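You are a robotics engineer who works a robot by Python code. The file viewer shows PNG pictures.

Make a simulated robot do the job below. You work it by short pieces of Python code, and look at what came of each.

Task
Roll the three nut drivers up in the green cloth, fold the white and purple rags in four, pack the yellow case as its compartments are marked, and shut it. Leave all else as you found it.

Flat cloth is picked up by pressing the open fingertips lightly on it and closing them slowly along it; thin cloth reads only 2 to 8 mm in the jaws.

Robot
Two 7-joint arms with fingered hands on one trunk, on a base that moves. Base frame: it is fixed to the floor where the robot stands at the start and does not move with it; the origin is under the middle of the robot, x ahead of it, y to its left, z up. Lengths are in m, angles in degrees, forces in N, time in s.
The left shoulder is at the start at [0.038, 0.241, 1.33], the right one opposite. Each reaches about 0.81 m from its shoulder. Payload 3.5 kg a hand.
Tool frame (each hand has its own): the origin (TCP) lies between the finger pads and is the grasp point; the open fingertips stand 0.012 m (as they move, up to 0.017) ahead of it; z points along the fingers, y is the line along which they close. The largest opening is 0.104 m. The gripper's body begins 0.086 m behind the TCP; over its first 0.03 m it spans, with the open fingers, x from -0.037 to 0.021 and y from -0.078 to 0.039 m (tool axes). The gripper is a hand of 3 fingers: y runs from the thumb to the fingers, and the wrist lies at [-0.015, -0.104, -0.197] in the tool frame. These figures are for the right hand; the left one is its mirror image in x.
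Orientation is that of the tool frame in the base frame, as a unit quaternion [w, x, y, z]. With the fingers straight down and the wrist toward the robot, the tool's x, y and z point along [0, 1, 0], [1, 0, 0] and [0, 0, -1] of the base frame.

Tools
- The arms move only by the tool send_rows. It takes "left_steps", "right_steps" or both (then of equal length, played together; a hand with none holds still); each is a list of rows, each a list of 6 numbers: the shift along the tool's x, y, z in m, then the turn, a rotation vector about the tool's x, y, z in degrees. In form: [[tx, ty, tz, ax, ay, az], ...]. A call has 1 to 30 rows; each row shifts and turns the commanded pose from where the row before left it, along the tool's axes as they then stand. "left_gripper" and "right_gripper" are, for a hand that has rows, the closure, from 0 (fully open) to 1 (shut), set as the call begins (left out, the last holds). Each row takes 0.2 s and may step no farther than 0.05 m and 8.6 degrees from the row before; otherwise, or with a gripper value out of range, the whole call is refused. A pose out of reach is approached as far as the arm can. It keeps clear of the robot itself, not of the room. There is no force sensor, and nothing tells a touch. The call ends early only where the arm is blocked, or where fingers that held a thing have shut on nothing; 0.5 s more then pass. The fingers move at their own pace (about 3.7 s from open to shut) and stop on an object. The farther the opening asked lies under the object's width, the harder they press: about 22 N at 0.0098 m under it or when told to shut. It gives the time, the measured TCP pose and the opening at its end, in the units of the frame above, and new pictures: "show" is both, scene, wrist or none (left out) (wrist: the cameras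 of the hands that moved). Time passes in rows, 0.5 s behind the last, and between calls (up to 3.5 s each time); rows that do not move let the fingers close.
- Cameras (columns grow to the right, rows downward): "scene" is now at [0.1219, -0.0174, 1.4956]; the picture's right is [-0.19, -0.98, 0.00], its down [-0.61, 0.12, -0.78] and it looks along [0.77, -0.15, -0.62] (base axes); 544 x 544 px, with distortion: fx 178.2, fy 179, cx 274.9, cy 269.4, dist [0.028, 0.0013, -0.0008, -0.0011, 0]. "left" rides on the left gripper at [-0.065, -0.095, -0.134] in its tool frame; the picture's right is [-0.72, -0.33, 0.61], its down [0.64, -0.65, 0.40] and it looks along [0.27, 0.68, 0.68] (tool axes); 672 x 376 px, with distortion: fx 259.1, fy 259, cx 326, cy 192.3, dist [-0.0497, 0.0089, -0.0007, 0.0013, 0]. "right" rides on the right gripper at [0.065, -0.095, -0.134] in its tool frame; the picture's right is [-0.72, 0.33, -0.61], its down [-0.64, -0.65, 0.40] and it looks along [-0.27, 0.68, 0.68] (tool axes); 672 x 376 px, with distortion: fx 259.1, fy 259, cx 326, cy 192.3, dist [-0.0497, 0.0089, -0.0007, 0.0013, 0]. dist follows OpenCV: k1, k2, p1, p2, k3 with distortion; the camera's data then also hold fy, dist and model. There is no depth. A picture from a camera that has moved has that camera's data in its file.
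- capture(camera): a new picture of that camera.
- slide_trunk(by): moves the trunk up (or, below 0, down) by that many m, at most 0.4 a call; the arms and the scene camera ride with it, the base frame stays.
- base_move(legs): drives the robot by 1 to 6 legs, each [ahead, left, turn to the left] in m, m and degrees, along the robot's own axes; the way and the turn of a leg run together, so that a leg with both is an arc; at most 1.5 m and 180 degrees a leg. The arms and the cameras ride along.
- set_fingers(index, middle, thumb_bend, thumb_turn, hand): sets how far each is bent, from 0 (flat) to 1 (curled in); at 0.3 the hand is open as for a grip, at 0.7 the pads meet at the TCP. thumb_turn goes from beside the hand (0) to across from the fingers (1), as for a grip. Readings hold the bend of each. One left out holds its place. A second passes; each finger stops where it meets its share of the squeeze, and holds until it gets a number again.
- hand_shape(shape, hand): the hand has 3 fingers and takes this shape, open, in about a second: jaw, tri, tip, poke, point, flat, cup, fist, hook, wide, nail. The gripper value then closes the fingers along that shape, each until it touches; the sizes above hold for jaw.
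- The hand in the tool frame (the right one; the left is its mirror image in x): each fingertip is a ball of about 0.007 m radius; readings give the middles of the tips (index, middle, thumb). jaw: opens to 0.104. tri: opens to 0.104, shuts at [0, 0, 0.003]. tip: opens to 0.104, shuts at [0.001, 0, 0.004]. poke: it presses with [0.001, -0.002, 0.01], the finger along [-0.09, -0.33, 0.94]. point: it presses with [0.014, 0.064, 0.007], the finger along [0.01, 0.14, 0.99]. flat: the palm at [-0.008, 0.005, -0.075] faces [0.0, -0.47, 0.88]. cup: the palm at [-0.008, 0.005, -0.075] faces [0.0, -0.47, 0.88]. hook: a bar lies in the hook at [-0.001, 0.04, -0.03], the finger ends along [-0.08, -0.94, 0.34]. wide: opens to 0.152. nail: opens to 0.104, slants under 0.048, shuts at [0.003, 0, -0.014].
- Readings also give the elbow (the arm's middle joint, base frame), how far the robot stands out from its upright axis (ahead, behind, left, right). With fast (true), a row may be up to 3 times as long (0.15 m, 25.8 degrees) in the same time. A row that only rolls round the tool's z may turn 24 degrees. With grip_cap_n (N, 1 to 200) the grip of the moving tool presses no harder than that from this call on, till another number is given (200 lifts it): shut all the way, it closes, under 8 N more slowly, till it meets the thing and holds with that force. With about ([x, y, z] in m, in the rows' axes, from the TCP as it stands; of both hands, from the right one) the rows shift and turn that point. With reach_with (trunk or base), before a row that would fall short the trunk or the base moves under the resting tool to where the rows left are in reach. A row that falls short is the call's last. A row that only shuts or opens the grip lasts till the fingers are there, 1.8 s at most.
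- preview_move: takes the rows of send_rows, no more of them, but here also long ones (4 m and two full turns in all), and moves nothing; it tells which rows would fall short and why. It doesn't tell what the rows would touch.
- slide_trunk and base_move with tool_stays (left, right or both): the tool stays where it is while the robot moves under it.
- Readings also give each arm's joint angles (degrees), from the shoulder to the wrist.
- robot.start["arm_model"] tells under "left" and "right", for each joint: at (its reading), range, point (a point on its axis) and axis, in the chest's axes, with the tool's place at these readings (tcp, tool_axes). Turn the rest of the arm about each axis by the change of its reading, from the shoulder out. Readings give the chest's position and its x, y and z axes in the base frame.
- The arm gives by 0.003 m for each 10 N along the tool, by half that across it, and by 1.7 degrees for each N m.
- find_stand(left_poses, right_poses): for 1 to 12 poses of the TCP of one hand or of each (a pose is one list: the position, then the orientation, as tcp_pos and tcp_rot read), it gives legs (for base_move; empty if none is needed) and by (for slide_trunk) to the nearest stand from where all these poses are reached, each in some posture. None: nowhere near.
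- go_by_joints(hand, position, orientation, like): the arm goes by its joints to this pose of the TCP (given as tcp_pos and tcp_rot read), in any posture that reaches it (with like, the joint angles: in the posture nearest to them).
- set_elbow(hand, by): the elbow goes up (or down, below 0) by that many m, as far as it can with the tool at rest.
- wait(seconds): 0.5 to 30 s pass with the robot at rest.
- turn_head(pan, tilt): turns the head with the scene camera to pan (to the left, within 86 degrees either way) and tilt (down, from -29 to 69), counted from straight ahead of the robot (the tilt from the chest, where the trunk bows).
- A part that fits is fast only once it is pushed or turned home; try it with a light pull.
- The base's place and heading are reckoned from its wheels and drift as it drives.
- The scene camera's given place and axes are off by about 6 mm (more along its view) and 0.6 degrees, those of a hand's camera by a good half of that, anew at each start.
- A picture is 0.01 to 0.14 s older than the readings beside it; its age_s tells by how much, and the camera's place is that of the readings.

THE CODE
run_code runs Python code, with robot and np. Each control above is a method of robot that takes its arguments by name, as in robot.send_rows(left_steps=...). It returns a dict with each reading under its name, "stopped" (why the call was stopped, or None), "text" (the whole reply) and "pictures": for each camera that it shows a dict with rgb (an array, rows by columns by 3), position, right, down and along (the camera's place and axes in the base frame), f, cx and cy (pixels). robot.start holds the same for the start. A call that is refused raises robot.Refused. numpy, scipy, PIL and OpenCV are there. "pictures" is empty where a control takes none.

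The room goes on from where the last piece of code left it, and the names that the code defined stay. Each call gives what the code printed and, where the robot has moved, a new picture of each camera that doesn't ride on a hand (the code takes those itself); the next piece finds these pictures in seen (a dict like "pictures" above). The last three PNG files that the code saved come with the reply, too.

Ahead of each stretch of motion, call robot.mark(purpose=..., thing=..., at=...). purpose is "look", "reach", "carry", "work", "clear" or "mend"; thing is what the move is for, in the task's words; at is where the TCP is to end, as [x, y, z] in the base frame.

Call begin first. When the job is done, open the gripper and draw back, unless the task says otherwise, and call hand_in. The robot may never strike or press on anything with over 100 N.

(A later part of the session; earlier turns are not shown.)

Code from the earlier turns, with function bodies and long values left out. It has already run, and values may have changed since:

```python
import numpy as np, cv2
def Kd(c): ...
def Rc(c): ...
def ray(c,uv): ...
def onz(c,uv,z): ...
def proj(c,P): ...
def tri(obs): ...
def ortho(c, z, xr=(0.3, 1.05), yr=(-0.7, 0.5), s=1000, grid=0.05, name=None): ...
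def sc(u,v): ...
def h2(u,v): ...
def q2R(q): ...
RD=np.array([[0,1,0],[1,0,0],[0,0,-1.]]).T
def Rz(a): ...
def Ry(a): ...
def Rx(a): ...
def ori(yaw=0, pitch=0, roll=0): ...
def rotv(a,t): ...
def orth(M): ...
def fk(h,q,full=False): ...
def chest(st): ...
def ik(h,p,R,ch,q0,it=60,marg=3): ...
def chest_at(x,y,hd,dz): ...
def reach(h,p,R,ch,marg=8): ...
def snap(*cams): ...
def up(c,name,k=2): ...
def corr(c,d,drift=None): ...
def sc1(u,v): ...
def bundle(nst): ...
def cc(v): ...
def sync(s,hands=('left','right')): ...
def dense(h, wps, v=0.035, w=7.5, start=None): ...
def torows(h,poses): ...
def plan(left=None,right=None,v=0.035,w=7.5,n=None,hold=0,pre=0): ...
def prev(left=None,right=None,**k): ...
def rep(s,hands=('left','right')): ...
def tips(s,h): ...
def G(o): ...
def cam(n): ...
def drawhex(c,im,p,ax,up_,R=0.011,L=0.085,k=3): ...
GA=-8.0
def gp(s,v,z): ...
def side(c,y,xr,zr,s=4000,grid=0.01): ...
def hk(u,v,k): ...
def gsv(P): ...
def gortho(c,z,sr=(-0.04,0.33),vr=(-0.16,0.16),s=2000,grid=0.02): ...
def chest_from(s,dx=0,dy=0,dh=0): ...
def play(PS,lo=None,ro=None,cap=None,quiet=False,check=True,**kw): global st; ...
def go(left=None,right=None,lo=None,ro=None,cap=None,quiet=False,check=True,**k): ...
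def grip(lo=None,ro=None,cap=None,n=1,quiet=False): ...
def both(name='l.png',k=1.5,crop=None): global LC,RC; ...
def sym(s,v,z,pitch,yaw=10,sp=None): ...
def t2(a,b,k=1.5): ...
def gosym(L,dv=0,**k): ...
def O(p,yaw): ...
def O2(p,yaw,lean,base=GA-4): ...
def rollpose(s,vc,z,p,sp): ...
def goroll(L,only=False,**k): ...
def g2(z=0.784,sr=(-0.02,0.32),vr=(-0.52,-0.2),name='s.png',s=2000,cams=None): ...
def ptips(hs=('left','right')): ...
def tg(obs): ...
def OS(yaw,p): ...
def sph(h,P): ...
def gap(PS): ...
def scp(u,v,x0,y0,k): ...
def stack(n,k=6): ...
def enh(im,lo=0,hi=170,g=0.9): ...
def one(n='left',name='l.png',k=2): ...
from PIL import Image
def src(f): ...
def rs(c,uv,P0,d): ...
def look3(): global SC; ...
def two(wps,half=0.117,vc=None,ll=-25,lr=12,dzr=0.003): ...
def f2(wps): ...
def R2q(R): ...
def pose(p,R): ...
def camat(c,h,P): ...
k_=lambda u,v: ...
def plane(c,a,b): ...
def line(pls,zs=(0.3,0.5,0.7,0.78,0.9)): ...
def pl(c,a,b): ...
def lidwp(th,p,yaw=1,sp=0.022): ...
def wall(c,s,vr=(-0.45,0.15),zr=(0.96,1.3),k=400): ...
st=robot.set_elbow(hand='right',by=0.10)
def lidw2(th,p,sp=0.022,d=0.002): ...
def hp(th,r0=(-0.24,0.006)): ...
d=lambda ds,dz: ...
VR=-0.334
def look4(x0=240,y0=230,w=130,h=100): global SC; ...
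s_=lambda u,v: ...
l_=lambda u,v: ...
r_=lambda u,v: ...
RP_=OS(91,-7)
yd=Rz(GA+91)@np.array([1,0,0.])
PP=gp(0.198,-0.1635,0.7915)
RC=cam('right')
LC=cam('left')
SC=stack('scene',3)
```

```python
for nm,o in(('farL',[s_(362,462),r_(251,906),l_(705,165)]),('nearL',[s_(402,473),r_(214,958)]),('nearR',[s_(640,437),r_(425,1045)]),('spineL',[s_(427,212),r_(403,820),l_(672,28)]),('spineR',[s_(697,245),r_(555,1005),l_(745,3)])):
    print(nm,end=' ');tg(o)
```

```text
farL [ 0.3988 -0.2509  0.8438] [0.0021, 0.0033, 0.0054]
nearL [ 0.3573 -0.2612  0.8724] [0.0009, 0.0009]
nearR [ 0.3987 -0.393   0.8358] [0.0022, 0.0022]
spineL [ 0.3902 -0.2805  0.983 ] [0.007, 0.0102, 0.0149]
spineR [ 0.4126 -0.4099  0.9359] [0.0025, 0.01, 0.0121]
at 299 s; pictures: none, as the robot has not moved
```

```python
OL=lambda yaw,p,l:Rz(GA+yaw)@Ry(-p)@Rx(l)@RD
R=[(gp(0.428,VR,0.95),OL(4,0,-5),0.012),(gp(0.418,VR,0.932),OL(4,0,-9),0.012),(gp(0.408,VR,0.917),OL(4,0,-9),0.012),(gp(0.436,VR,0.894),OL(4,4,-7),0.016),(gp(0.477,VR,0.856),OL(4,11,-4),0.018),(gp(0.508,VR,0.823),OL(4,18,-2),0.014)]
go(right=R);ptips(('right',))
look4()
```

```text
t 302.6 stopped: None chest [0.2378, -0.1103, 1.1434]
right [0.9012, -0.4167, 0.8226] err mm [-0.2  0.  -0.4] deg [ 0.1 -0.2 -0. ] open 0.0049 q [76.8, 27.2, -76.3, 56.7, 29.8, -36.2, 50.2]
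[[0.5164, -0.3274, 0.8207], [0.5166, -0.3444, 0.8225], [0.5008, -0.3342, 0.8181]]
at 303 s; pictures: scene, l.png, s.png
```

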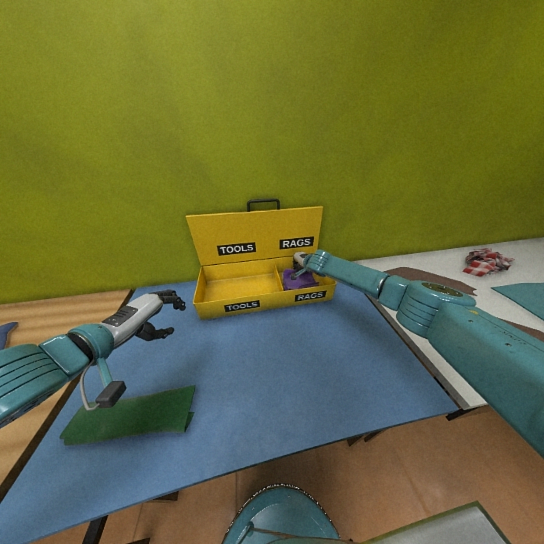

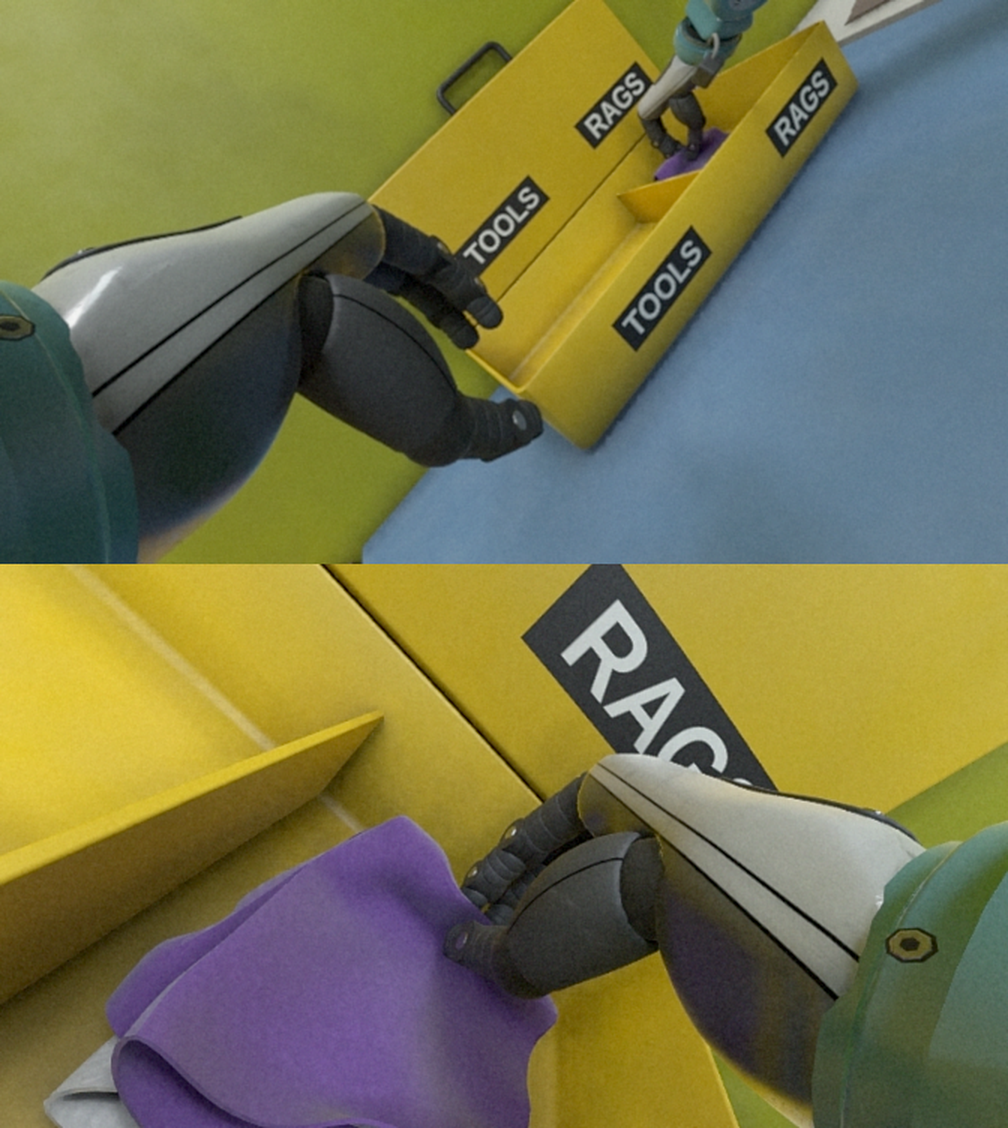

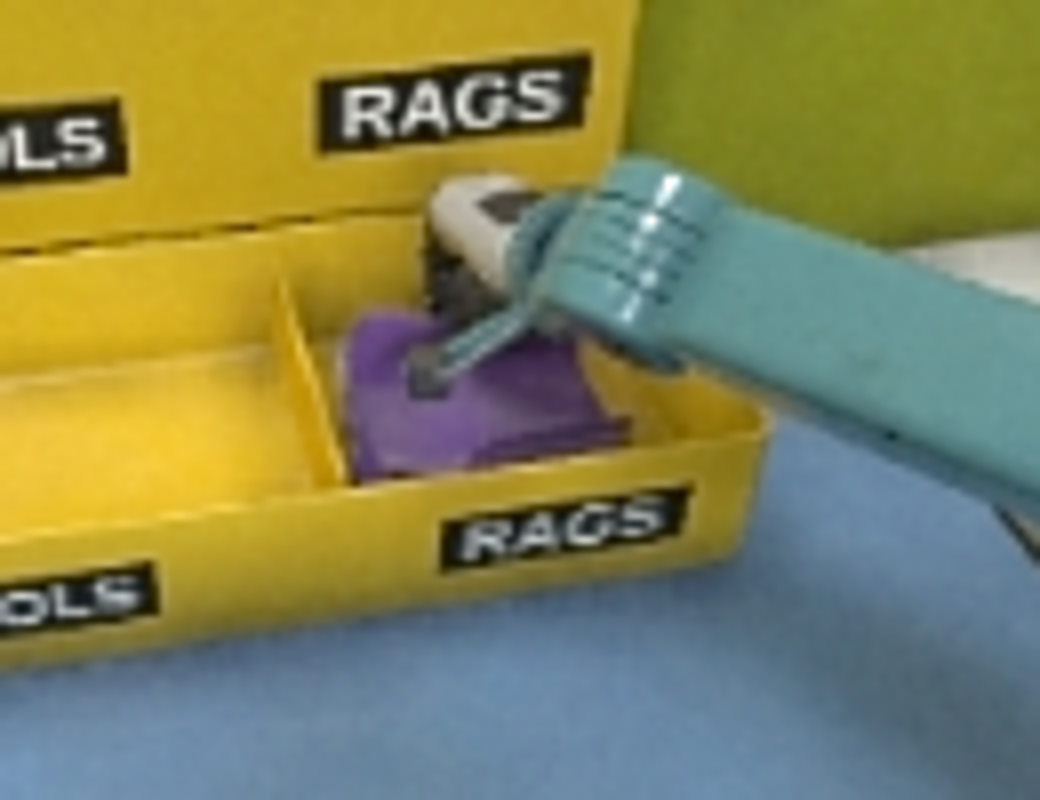

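```python
robot.mark(purpose="clear",thing="purple rag",at=list(map(float,gp(0.42,-0.32,0.935))))
grip(ro=0.022,quiet=True)
go(right=[(gp(0.506,VR,0.85),OS(4,17),0.016),(gp(0.475,VR,0.905),OS(5,10),0.028),(gp(0.43,VR-0.005,0.935),OS(8,3),0.028)])
look4();g2(0.805,(0.34,0.57),(-0.45,-0.22),s=3000,cams=(RC,SC),name='r.png')
```

```text
t 305.6 stopped: None chest [0.2379, -0.1102, 1.1438]
right [0.8229, -0.4115, 0.934] err mm [-0.5 -0.7 -1. ] deg [ 0.1  0.2 -0.1] open 0.0211 q [89.4, 39.6, -74.5, 79.2, 57.8, -62.9, 35.9]
at 306 s; pictures: scene, l.png, s.png, r.png
```

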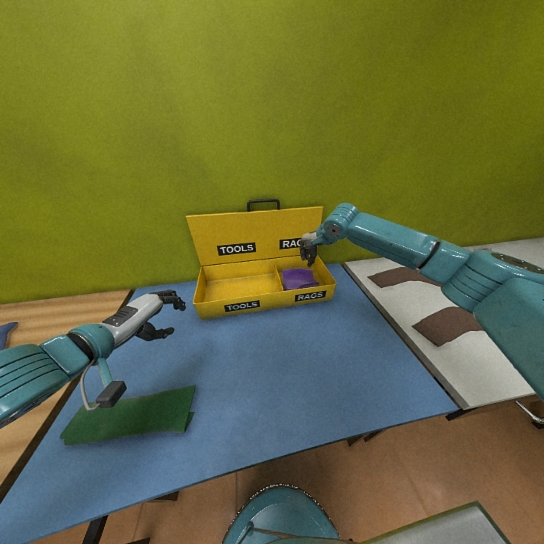

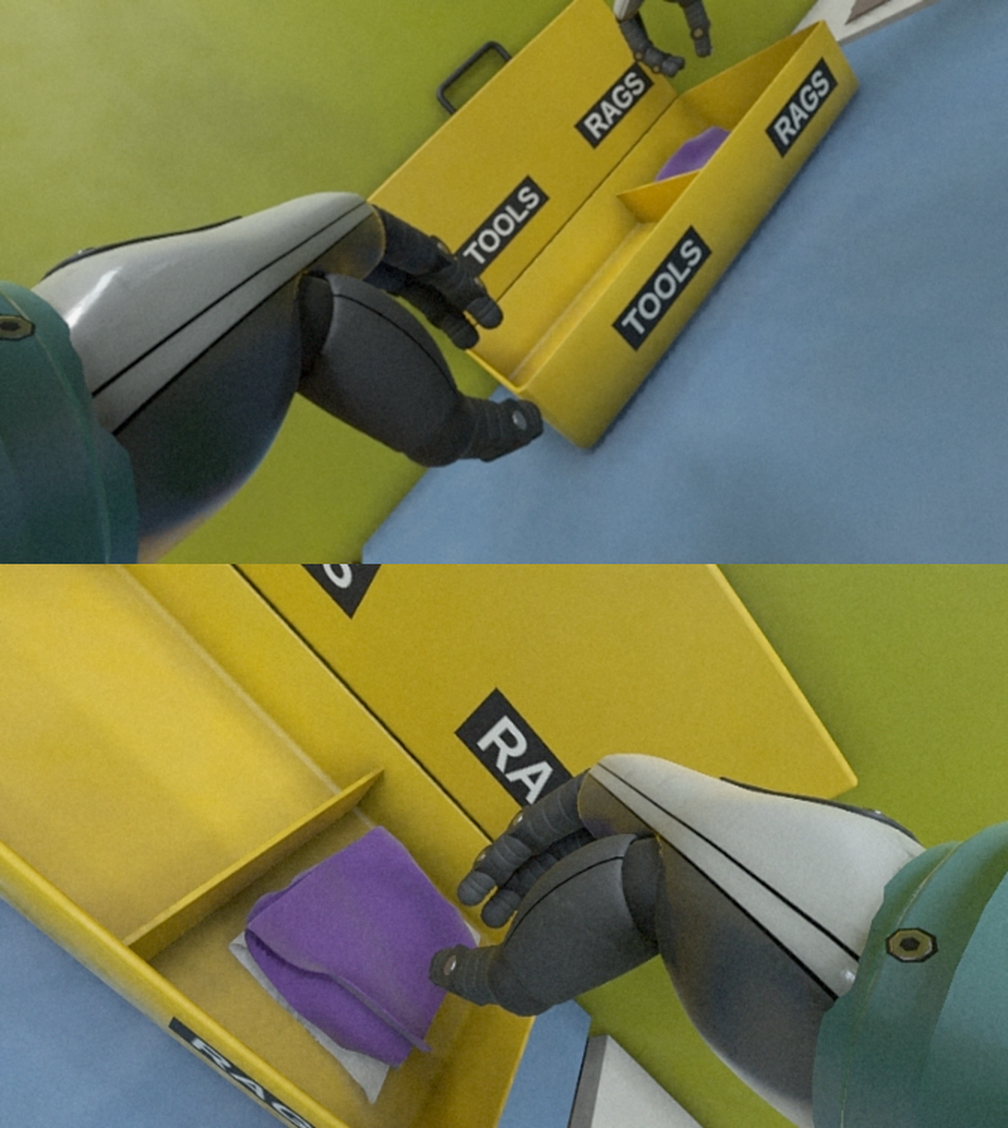

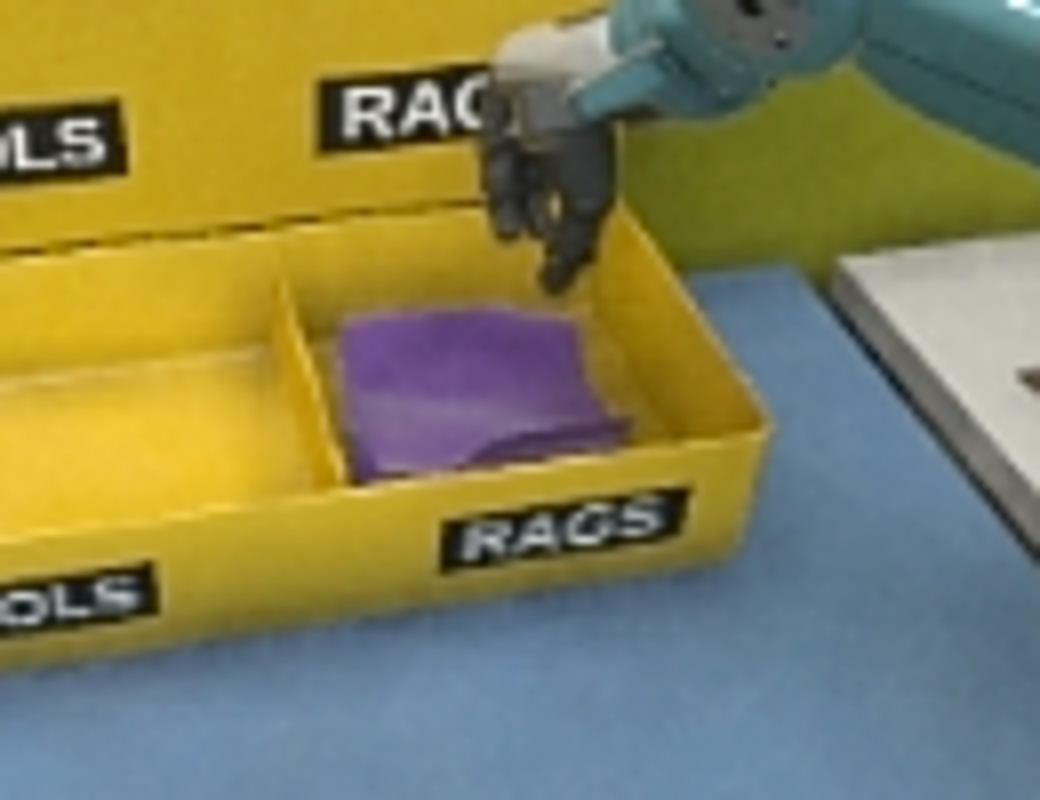

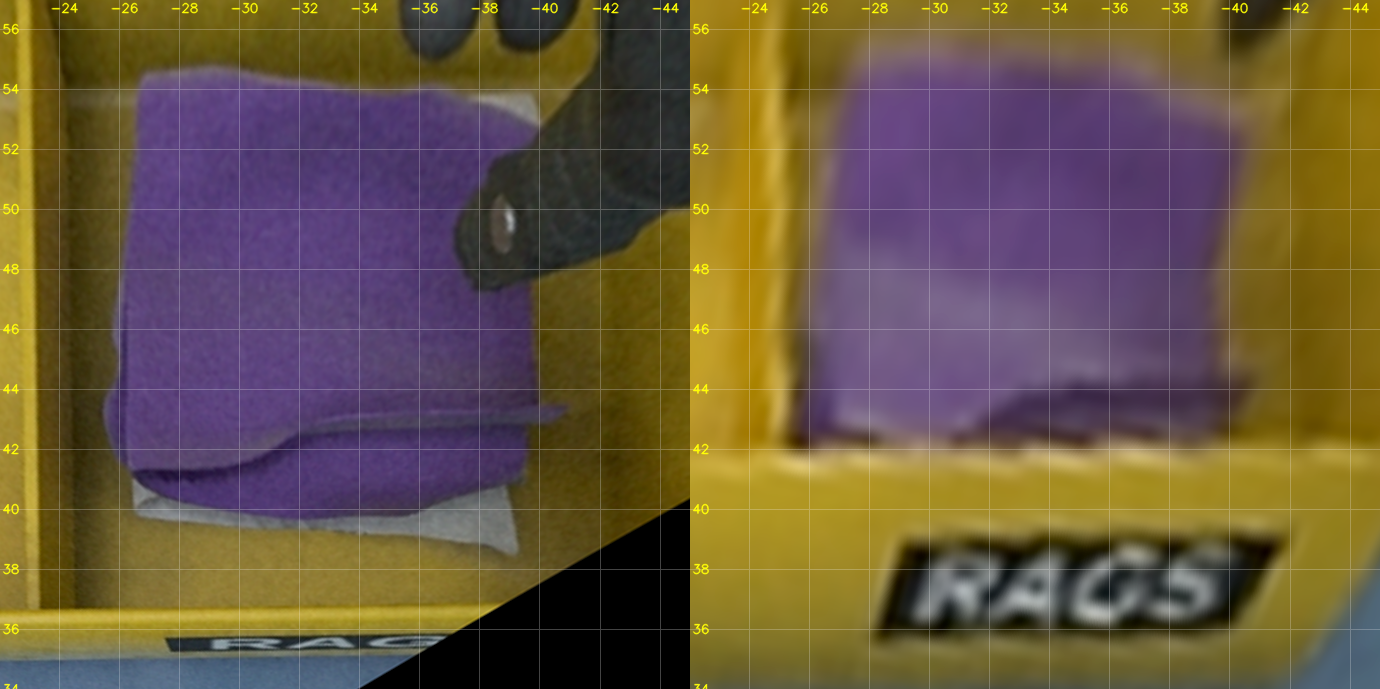

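```python
RC=stack('right',8);LC=stack('left',6)
Image.fromarray(enh(RC['rgb'][160:376,130:346],10,130,0.9)).resize((1080,1080),Image.BICUBIC).save('r.png')
l_=lambda u,v:(LC,hk(u,v,1.5))
print('hem corner');tg([s_(633,420),r_(432,1051)])
print('hem mid');tg([s_(500,440),r_(322,968)])
print('spineL');tg([s_(348,322),r_(380,826),l_(655,178)])
print('spineR');tg([s_(578,322),l_(718,128)])
```

```text
hem corner
[ 0.4275 -0.4021  0.8193] [0.0013, 0.0013]
hem mid
[ 0.4096 -0.3168  0.8377] [0.0067, 0.0067]
spineL
[ 0.5141 -0.2714  0.8348] [0.0017, 0.0035, 0.003]
spineR
[ 0.5135 -0.4039  0.8118] [0.003, 0.003]
at 306 s; pictures: r.png
```

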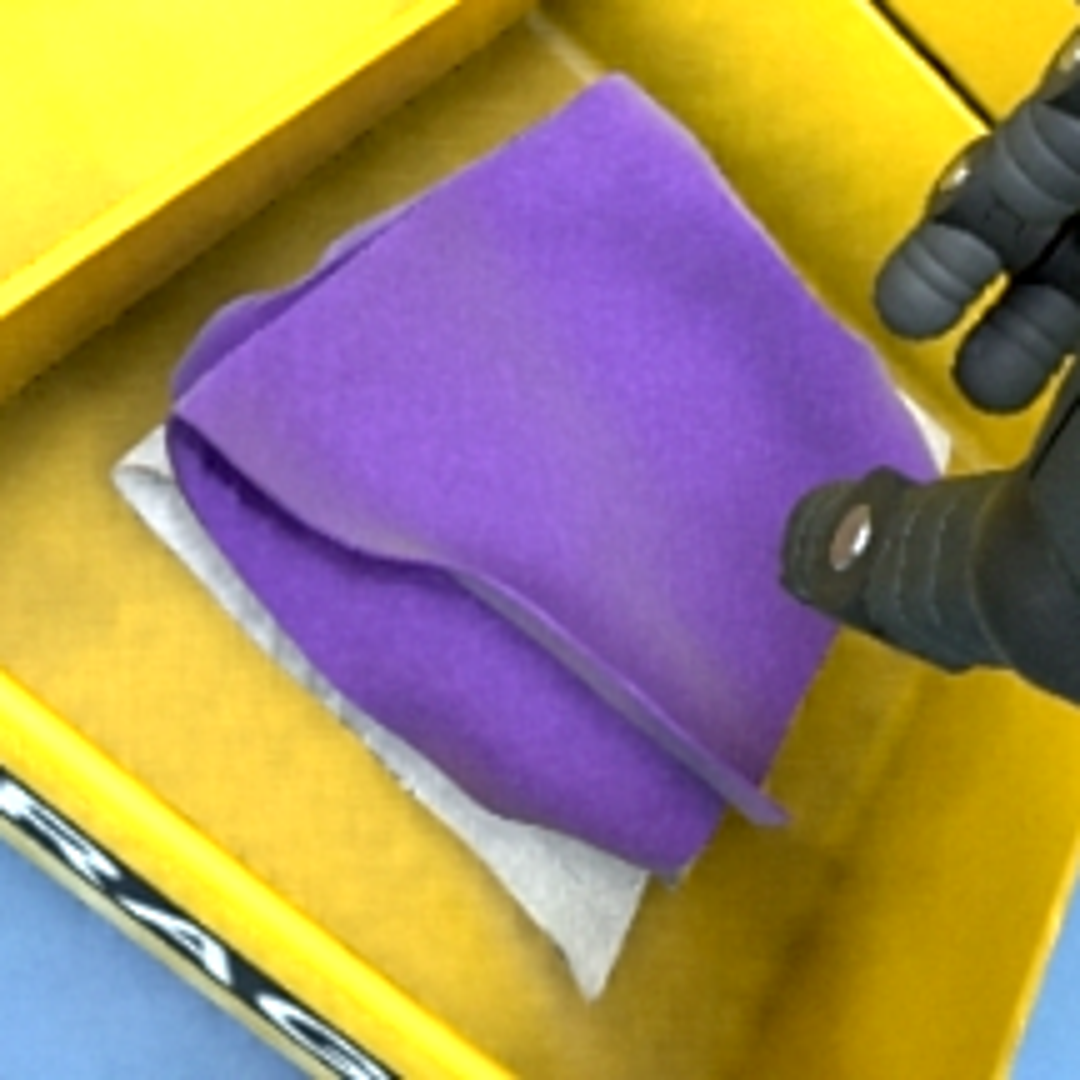

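```python
SC=stack('scene',12);LC=stack('left',12)
a=Image.fromarray(enh(LC['rgb'][70:140,415:505],10,170,0.8)).resize((900,700),Image.BICUBIC)
b=Image.fromarray(enh(SC['rgb'][260:298,275:325],10,170,0.8)).resize((900,684),Image.BICUBIC)
Image.fromarray(np.vstack([np.array(a),np.array(b)])).save('l.png')
```

```text
at 306 s; pictures: l.png
```

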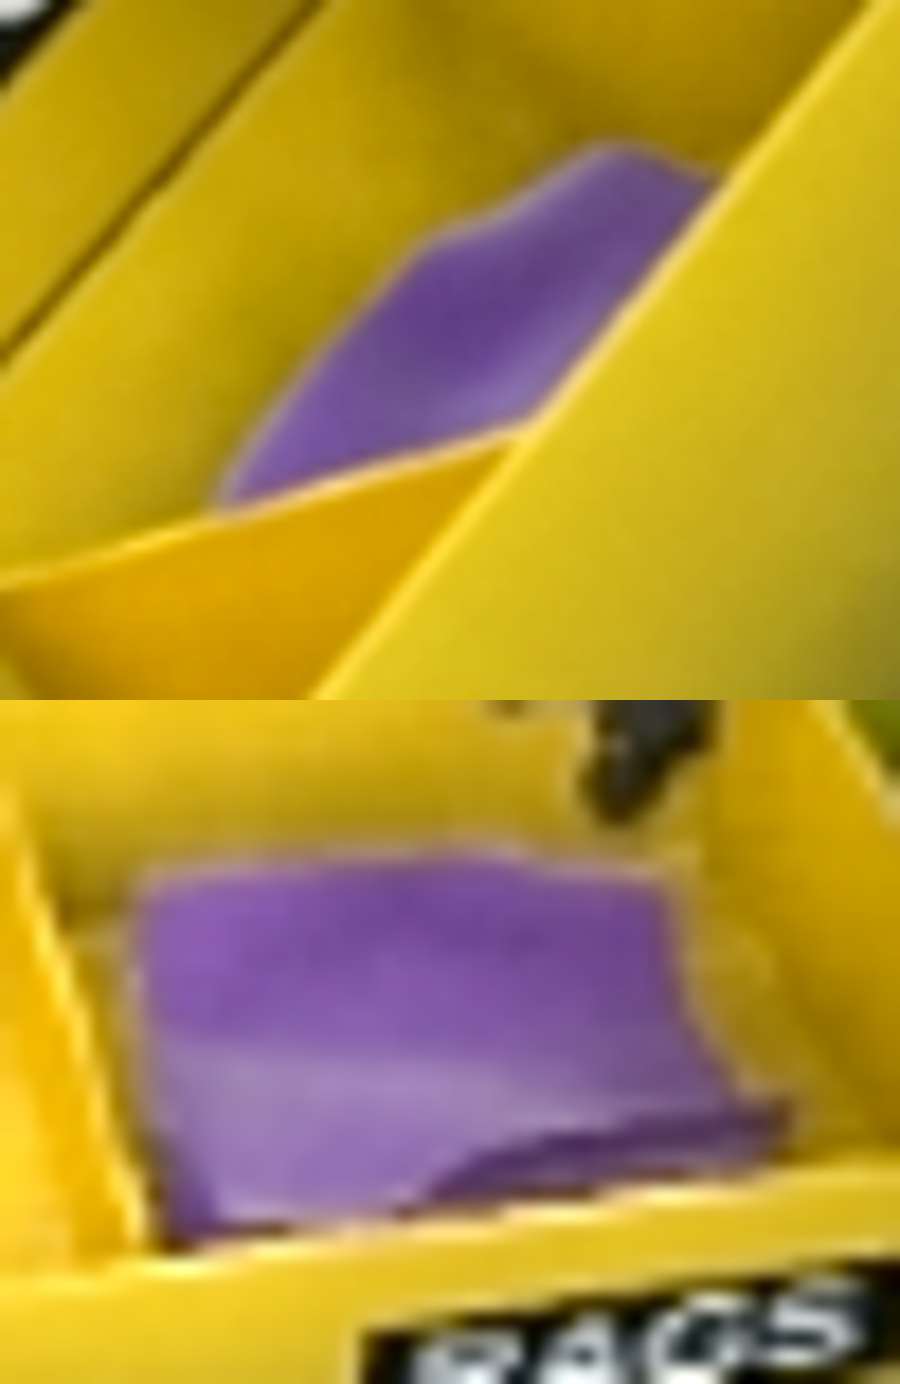

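```python
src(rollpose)
g2(0.80,(0.0,0.22),(0.0,0.34),s=3000,cams=(SC,))
def rp(s,vc,z,p,sp=0.025,base=GA,half=0.055):
    u=Rz(base)@np.array([0,1,0.]);c=gp(s,vc,z)
    return (c+u*half,O2(p,-6,-10,base),sp),(c-u*half,O2(p,6,10,base),sp)
VT=-0.088
key=[(0.105,0.167,0.798,0),(0.105,0.167,0.95,0),(0.3,0.0,0.98,10),(0.495,VT,0.88,15),(0.425,VT,0.805,-10),(0.425,VT,0.81,-20)]
def tst(ch):
    out=[]
    for k in key:
        o=[]
        for h,w in zip(('left','right'),rp(*k)):
            q,e=reach(h,w[0],w[1],ch,marg=4);o.append((int(q[3]),round(e,3)))
        out.append(o)
    return out
for dx,dy in((0,0),(0.02,0.04),(0.025,0.05)):
    print(dx,dy,tst(chest_from(st,dx,dy,0)))
print(robot.find_stand(left_poses=[pose(*rp(*k)[0][:2]) for k in key],right_poses=[pose(*rp(*k)[1][:2]) for k in key])['text'])
print(robot.find_stand(left_poses=[pose(*rp(*k)[0][:2]) for k in key[:2]],right_poses=[pose(*rp(*k)[1][:2]) for k in key[:2]])['text'])
print(robot.find_stand(left_poses=[pose(*rp(*k)[0][:2]) for k in key[2:]],right_poses=[pose(*rp(*k)[1][:2]) for k in key[2:]])['text'])
```

```text
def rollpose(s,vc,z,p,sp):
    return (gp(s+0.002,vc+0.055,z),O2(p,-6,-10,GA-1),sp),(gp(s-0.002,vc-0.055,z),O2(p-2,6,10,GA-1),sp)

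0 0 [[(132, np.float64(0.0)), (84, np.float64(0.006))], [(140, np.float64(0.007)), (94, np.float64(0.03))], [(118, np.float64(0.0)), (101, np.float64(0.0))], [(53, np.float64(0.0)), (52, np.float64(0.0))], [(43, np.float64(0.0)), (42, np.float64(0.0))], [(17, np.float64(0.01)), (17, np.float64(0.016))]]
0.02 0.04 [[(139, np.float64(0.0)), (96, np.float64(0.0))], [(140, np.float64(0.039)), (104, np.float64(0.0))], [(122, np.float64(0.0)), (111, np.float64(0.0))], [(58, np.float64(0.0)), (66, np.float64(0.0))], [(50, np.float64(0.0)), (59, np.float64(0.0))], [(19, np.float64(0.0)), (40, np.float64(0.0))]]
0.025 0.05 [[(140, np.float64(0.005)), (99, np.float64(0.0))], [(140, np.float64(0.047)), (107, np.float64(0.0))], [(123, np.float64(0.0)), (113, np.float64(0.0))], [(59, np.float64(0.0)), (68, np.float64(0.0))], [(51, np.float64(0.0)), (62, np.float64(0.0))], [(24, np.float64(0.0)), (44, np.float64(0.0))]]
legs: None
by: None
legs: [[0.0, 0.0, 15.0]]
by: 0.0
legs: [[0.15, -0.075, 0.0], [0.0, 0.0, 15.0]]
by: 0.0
at 306 s; pictures: scene, s.png
```

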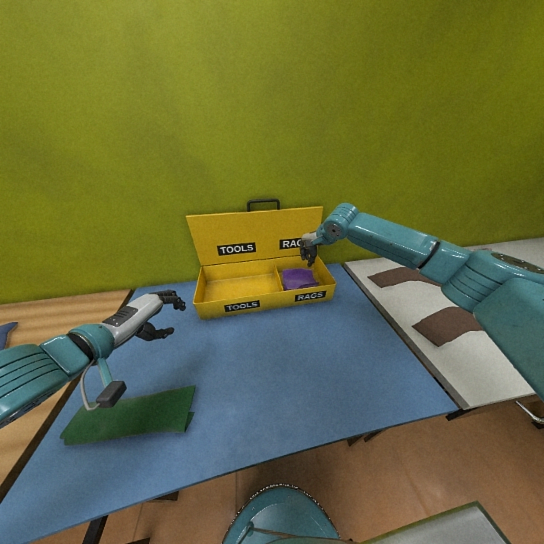

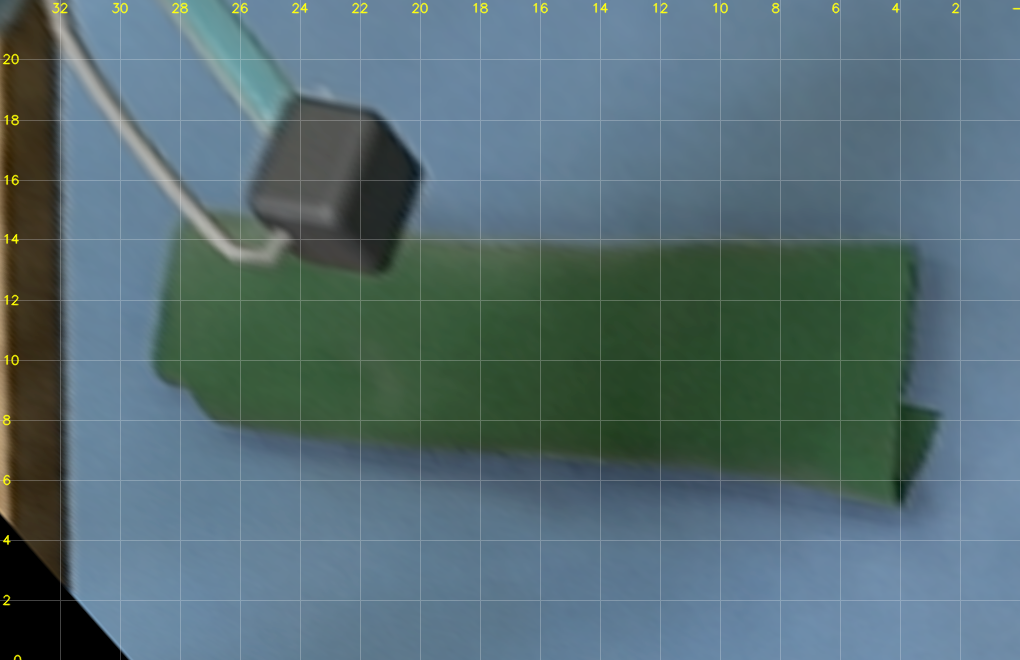

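```python
def rp(s,vc,z,p,sp=0.025,base=GA,half=0.055,yr=6,lr=10):
    u=Rz(base)@np.array([0,1,0.]);c=gp(s,vc,z)
    return (c+u*half,O2(p,-6,-10,base),sp),(c-u*half,O2(p,yr,lr,base),sp)
B0=GA-4
for yr,lr in((6,10),(12,14),(16,18)):
    a=rp(0.104,0.16,0.85,0,base=B0,yr=yr,lr=lr);b=rp(0.104,0.16,0.798,0,base=B0,yr=yr,lr=lr);c=rp(0.16,0.12,0.90,0,base=B0,yr=yr,lr=lr);d=rp(0.3,0.0,0.97,8,base=GA-2,yr=yr,lr=lr)
    L=[(gp(0.17,0.19,0.91),OS(-15,10),0.045),a[0][:2]+(0.045,),b[0][:2]+(0.045,),c[0][:2]+(0.045,),d[0][:2]+(0.045,)];R=[(gp(0.25,-0.10,0.93),OS(10,2),0.045),a[1][:2]+(0.045,),b[1][:2]+(0.045,),c[1][:2]+(0.045,),d[1][:2]+(0.045,)]
    PS,RW=plan(L,R);print(yr,lr,len(RW['left']),robot.preview_move(left_steps=RW['left'],right_steps=RW['right'])['text'].split('left fingertips')[0])
```

```text
6 10 26 every row is in reach

12 14 26 every row is in reach

16 18 26 every row is in reach
at 306 s; pictures: scene
```

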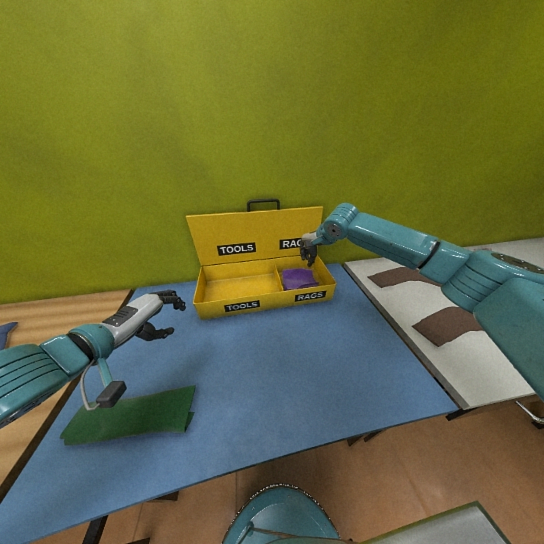

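```python
for vt,pe,se in((-0.088,-10,0.425),(-0.088,-15,0.425),(-0.088,-15,0.415),(-0.088,-20,0.41)):
    ks=[(0.3,0.0,0.97,8),(0.47,vt,0.95,16),(0.50,vt,0.875,18),(0.46,vt,0.83,5),(se,vt,0.808,pe)]
    W=[rp(*k,sp=0.045,base=GA+0.8) for k in ks]
    PS,RW=plan([w[0] for w in W],[w[1] for w in W]);print(vt,pe,se,len(RW['left']),robot.preview_move(left_steps=RW['left'],right_steps=RW['right'])['text'].split('left fingertips')[0])
```

```text
Traceback (most recent call last):
  File "code156", line 5, in <module>
    PS,RW=plan([w[0] for w in W],[w[1] for w in W]);print(vt,pe,se,len(RW['left']),robot.preview_move(left_steps=RW['left'],right_steps=RW['right'])['text'].split('left fingertips')[0])
                                                                                   ~~~~~~~~~~~~~~~~~~^^^^^^^^^^^^^^^^^^^^^^^^^^^^^^^^^^^^^^^^^^^^^^^
Refused: the rows must be a list of 1 to 30 entries
at 306 s; pictures: none, as the robot has not moved
```

```python
def pvw(W):
    a={h+'_steps':torows(h,[(w[i][0],w[i][1]) for w in W]) for i,h in enumerate(('left','right'))}
    return robot.preview_move(**a)['text'].split('left fingertips')[0].strip()
for vt,pe,se in((-0.088,-10,0.425),(-0.088,-15,0.425),(-0.088,-15,0.415),(-0.088,-20,0.41)):
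    ks=[(0.3,0.0,0.97,8),(0.47,vt,0.95,16),(0.50,vt,0.875,18),(0.46,vt,0.83,5),(se,vt,0.808,pe)]
    print(vt,pe,se,pvw([rp(*k,base=GA+0.8) for k in ks]))
```

```text
-0.088 -10 0.425 every row is in reach
-0.088 -15 0.425 every row is in reach
-0.088 -15 0.415 every row is in reach
-0.088 -20 0.41 every row is in reach
at 306 s; pictures: scene
```

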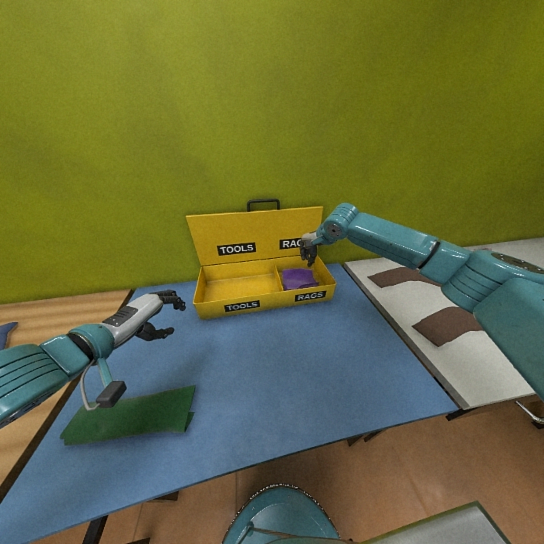

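```python
a=rp(0.104,0.16,0.852,0,sp=0.025,base=B0,yr=8,lr=11);a0=rp(0.125,0.15,0.89,1,sp=0.035,base=B0,yr=8,lr=11,half=0.075)
L=[(gp(0.18,0.19,0.925),OS(-16,14),0.018),(a0[0][0],a0[0][1],0.02),(a[0][0],a[0][1],0.02)];R=[(gp(0.27,-0.14,0.93),OS(10,2),0.042),a0[1],a[1]]
PS,RW=plan(L,R);print(len(RW['left']),gap(PS))
robot.mark(purpose="reach",thing="green cloth roll",at=list(map(float,rp(0.104,0.16,0.798,0,base=B0)[1][0])))
play(PS,lo=0.08,ro=0.08)
for h in('left','right'):print(h,'elbow',gsv(np.array(st[h+'_elbow'])),st[h+'_elbow'][2])
both();SC=stack('scene',4);ptips()
g2(0.80,(0.02,0.20),(0.0,0.32),s=2300,cams=(LC,RC))
```

```text
16 [0.29  0.271 0.254 0.239 0.226 0.214 0.19  0.163 0.137 0.114 0.097 0.081 0.065 0.048 0.029 0.011]
t 309.4 stopped: None chest [0.2379, -0.1104, 1.1428]
left [0.5817, 0.1824, 0.8514] err mm [ 0.2 -0.1 -0.6] deg [ 0.  -0.4 -0. ] open 0.0796 q [23.5, 104.2, -46.3, 136.8, 41.6, -23.2, 62.1]
right [0.5586, 0.0756, 0.8533] err mm [-0.   0.7  1.3] deg [ 0.2 -0.4 -0.2] open 0.0776 q [77.7, -21.1, -94.6, 90.6, 28.4, -97.0, 109.4]
left elbow [-0.1805  0.4162] 1.196
right elbow [ 0.0806 -0.2196] 1.031
[[0.1532, 0.1999, 0.8499], [0.1558, 0.2165, 0.8474], [0.0604, 0.2223, 0.8469], [0.1464, 0.1156, 0.852], [0.1476, 0.0987, 0.8487], [0.0521, 0.103, 0.849]]
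at 309 s; pictures: scene, l.png, s.png
```

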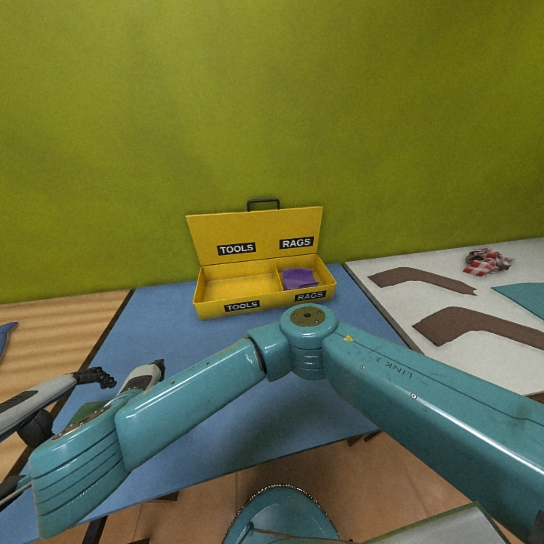

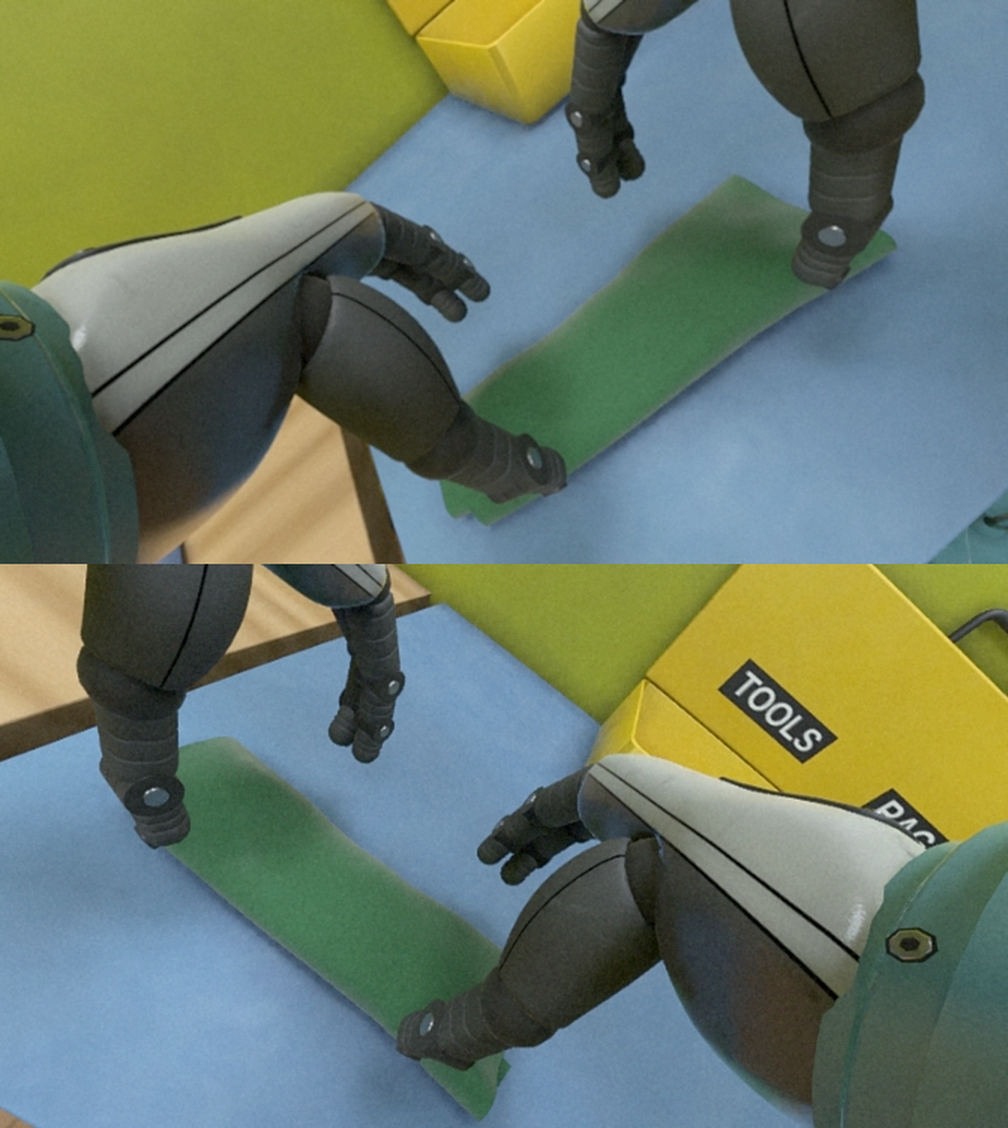

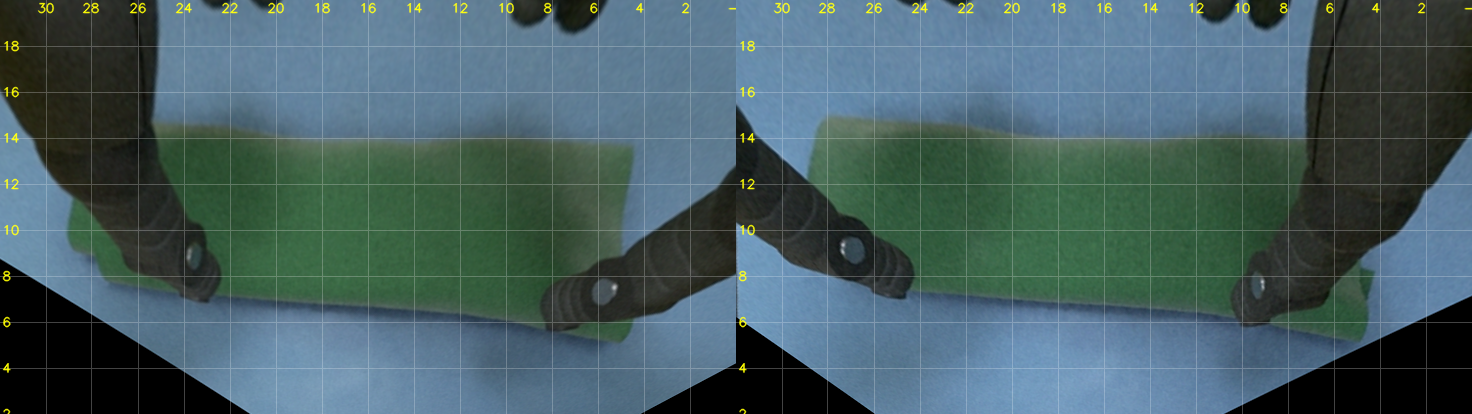

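```python
b=rp(0.1045,0.162,0.797,0,sp=0.014,base=B0,yr=8,lr=11)
go([b[0]],[b[1]]);ptips()
robot.mark(purpose="carry",thing="green cloth roll",at=list(map(float,rp(0.425,-0.088,0.808,0)[1][0])))
grip(lo=0,ro=0,cap=8,n=1);
if max(st['left_opening'],st['right_opening'])>0.03: grip(lo=0,ro=0,cap=8,n=1)
both();ptips()
```

```text
t 310.7 stopped: None chest [0.2381, -0.1103, 1.1426]
left [0.5823, 0.1846, 0.7957] err mm [ 0.   0.2 -1.3] deg [ 0.  -0.4 -0. ] open 0.0796 q [22.9, 95.3, -52.8, 130.8, 29.2, -23.3, 65.8]
right [0.5598, 0.0772, 0.7983] err mm [0.4 0.4 1.3] deg [ 0.2 -0.4 -0.2] open 0.0776 q [62.7, -19.9, -93.0, 85.2, 13.4, -94.0, 101.5]
[[0.1535, 0.2021, 0.7942], [0.1561, 0.2187, 0.7917], [0.0607, 0.2245, 0.7912], [0.1473, 0.1174, 0.797], [0.1485, 0.1004, 0.7937], [0.0531, 0.1048, 0.794]]
t 314.0 stopped: None chest [0.2383, -0.1103, 1.1425]
left [0.5823, 0.1844, 0.7957] err mm [ 0.   0.  -1.3] deg [-0.  -0.3 -0. ] open 0.0191 q [22.9, 95.3, -52.8, 130.9, 29.4, -23.4, 65.7]
right [0.5598, 0.0775, 0.7984] err mm [0.4 0.7 1.4] deg [ 0.2 -0.4 -0.2] open 0.0361 q [62.8, -19.9, -93.0, 85.2, 13.4, -94.0, 101.6]
t 314.4 stopped: None chest [0.2383, -0.1103, 1.1426]
left [0.5822, 0.1844, 0.7958] err mm [-0.1  0.  -1.2] deg [-0.  -0.3 -0. ] open 0.0192 q [22.9, 95.3, -52.7, 130.9, 29.5, -23.4, 65.6]
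right [0.5599, 0.0774, 0.7983] err mm [0.5 0.6 1.3] deg [ 0.2 -0.4 -0.2] open 0.036 q [62.8, -19.9, -93.0, 85.2, 13.4, -94.0, 101.6]
[[0.12, 0.2076, 0.7915], [0.1198, 0.2256, 0.7905], [0.0819, 0.2216, 0.7922], [0.1216, 0.1156, 0.7963], [0.1194, 0.0994, 0.7932], [0.0644, 0.1061, 0.7954]]
at 314 s; pictures: scene, l.png
```

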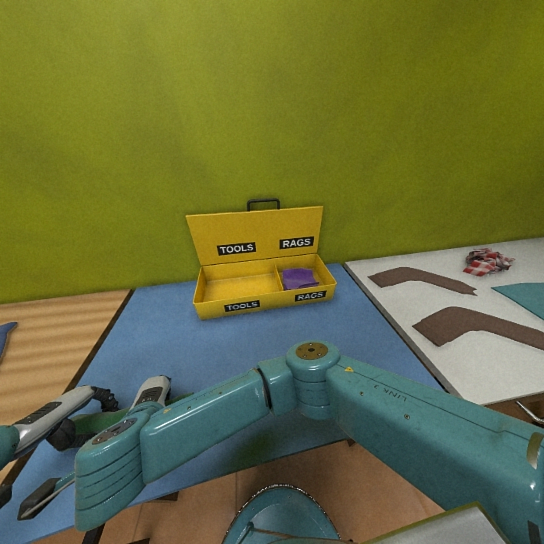

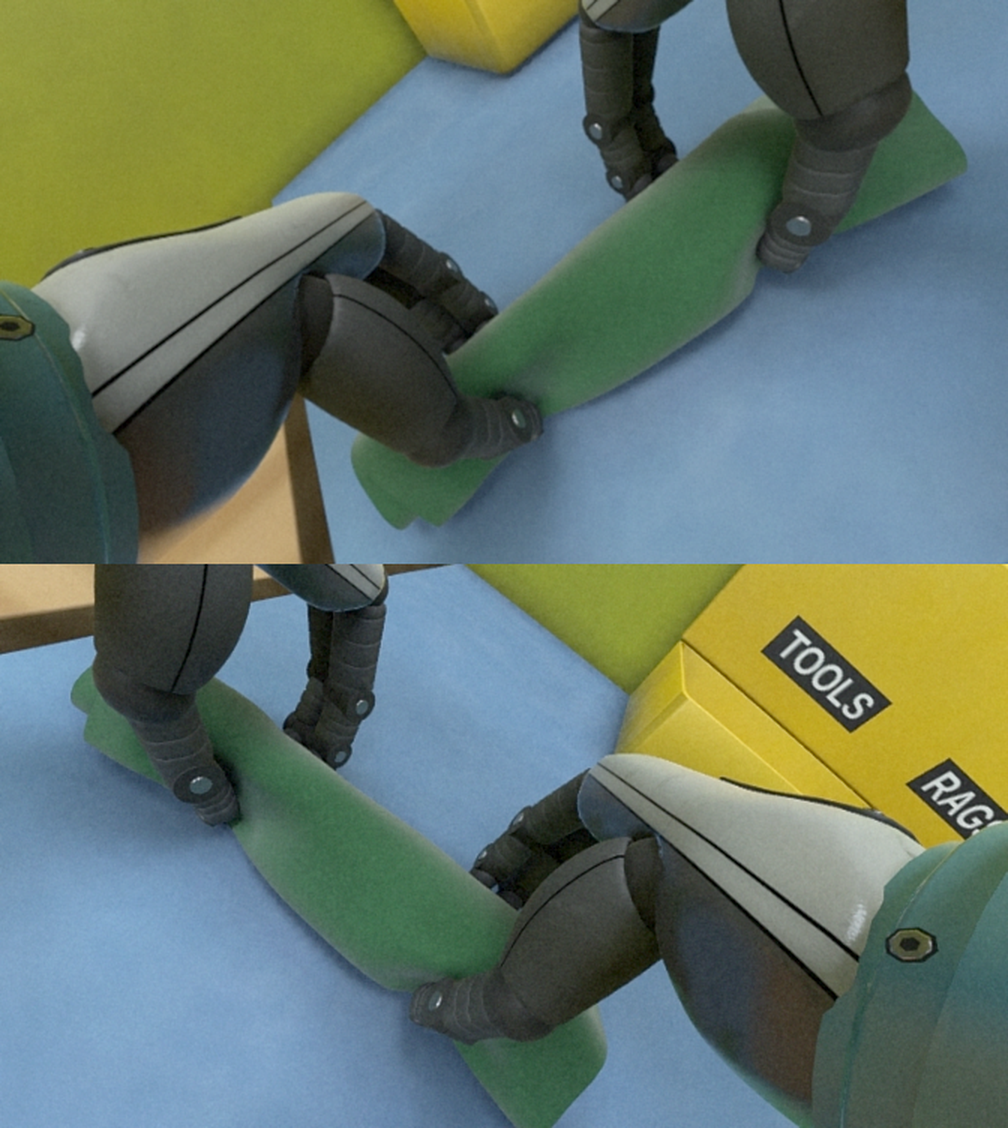

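```python
def gor(ks,**k):
    W=[rp(s,vc,z,p,sp,base=b,yr=8,lr=11) for s,vc,z,p,sp,b in ks]
    return go([w[0] for w in W],[w[1] for w in W],**k)
gor([(0.105,0.162,0.81,0,0.006,B0),(0.125,0.15,0.85,0,0.014,B0)])
both();ptips()
```

```text
t 316.0 stopped: None chest [0.2382, -0.1104, 1.1429]
left [0.6007, 0.1692, 0.8491] err mm [-0.2 -0.4 -0.9] deg [ 0.1 -0.   0. ] open 0.0192 q [23.7, 97.2, -41.4, 134.5, 48.6, -30.4, 54.6]
right [0.5788, 0.0623, 0.8516] err mm [0.8 0.3 1.6] deg [ 0.3 -0.3 -0.1] open 0.0359 q [69.3, -17.9, -87.5, 90.9, 19.2, -98.5, 99.1]
[[0.1405, 0.1951, 0.8447], [0.1402, 0.2132, 0.8438], [0.1023, 0.2091, 0.8456], [0.1424, 0.1033, 0.8496], [0.1403, 0.0871, 0.8465], [0.0852, 0.0937, 0.8487]]
at 317 s; pictures: scene, l.png
```

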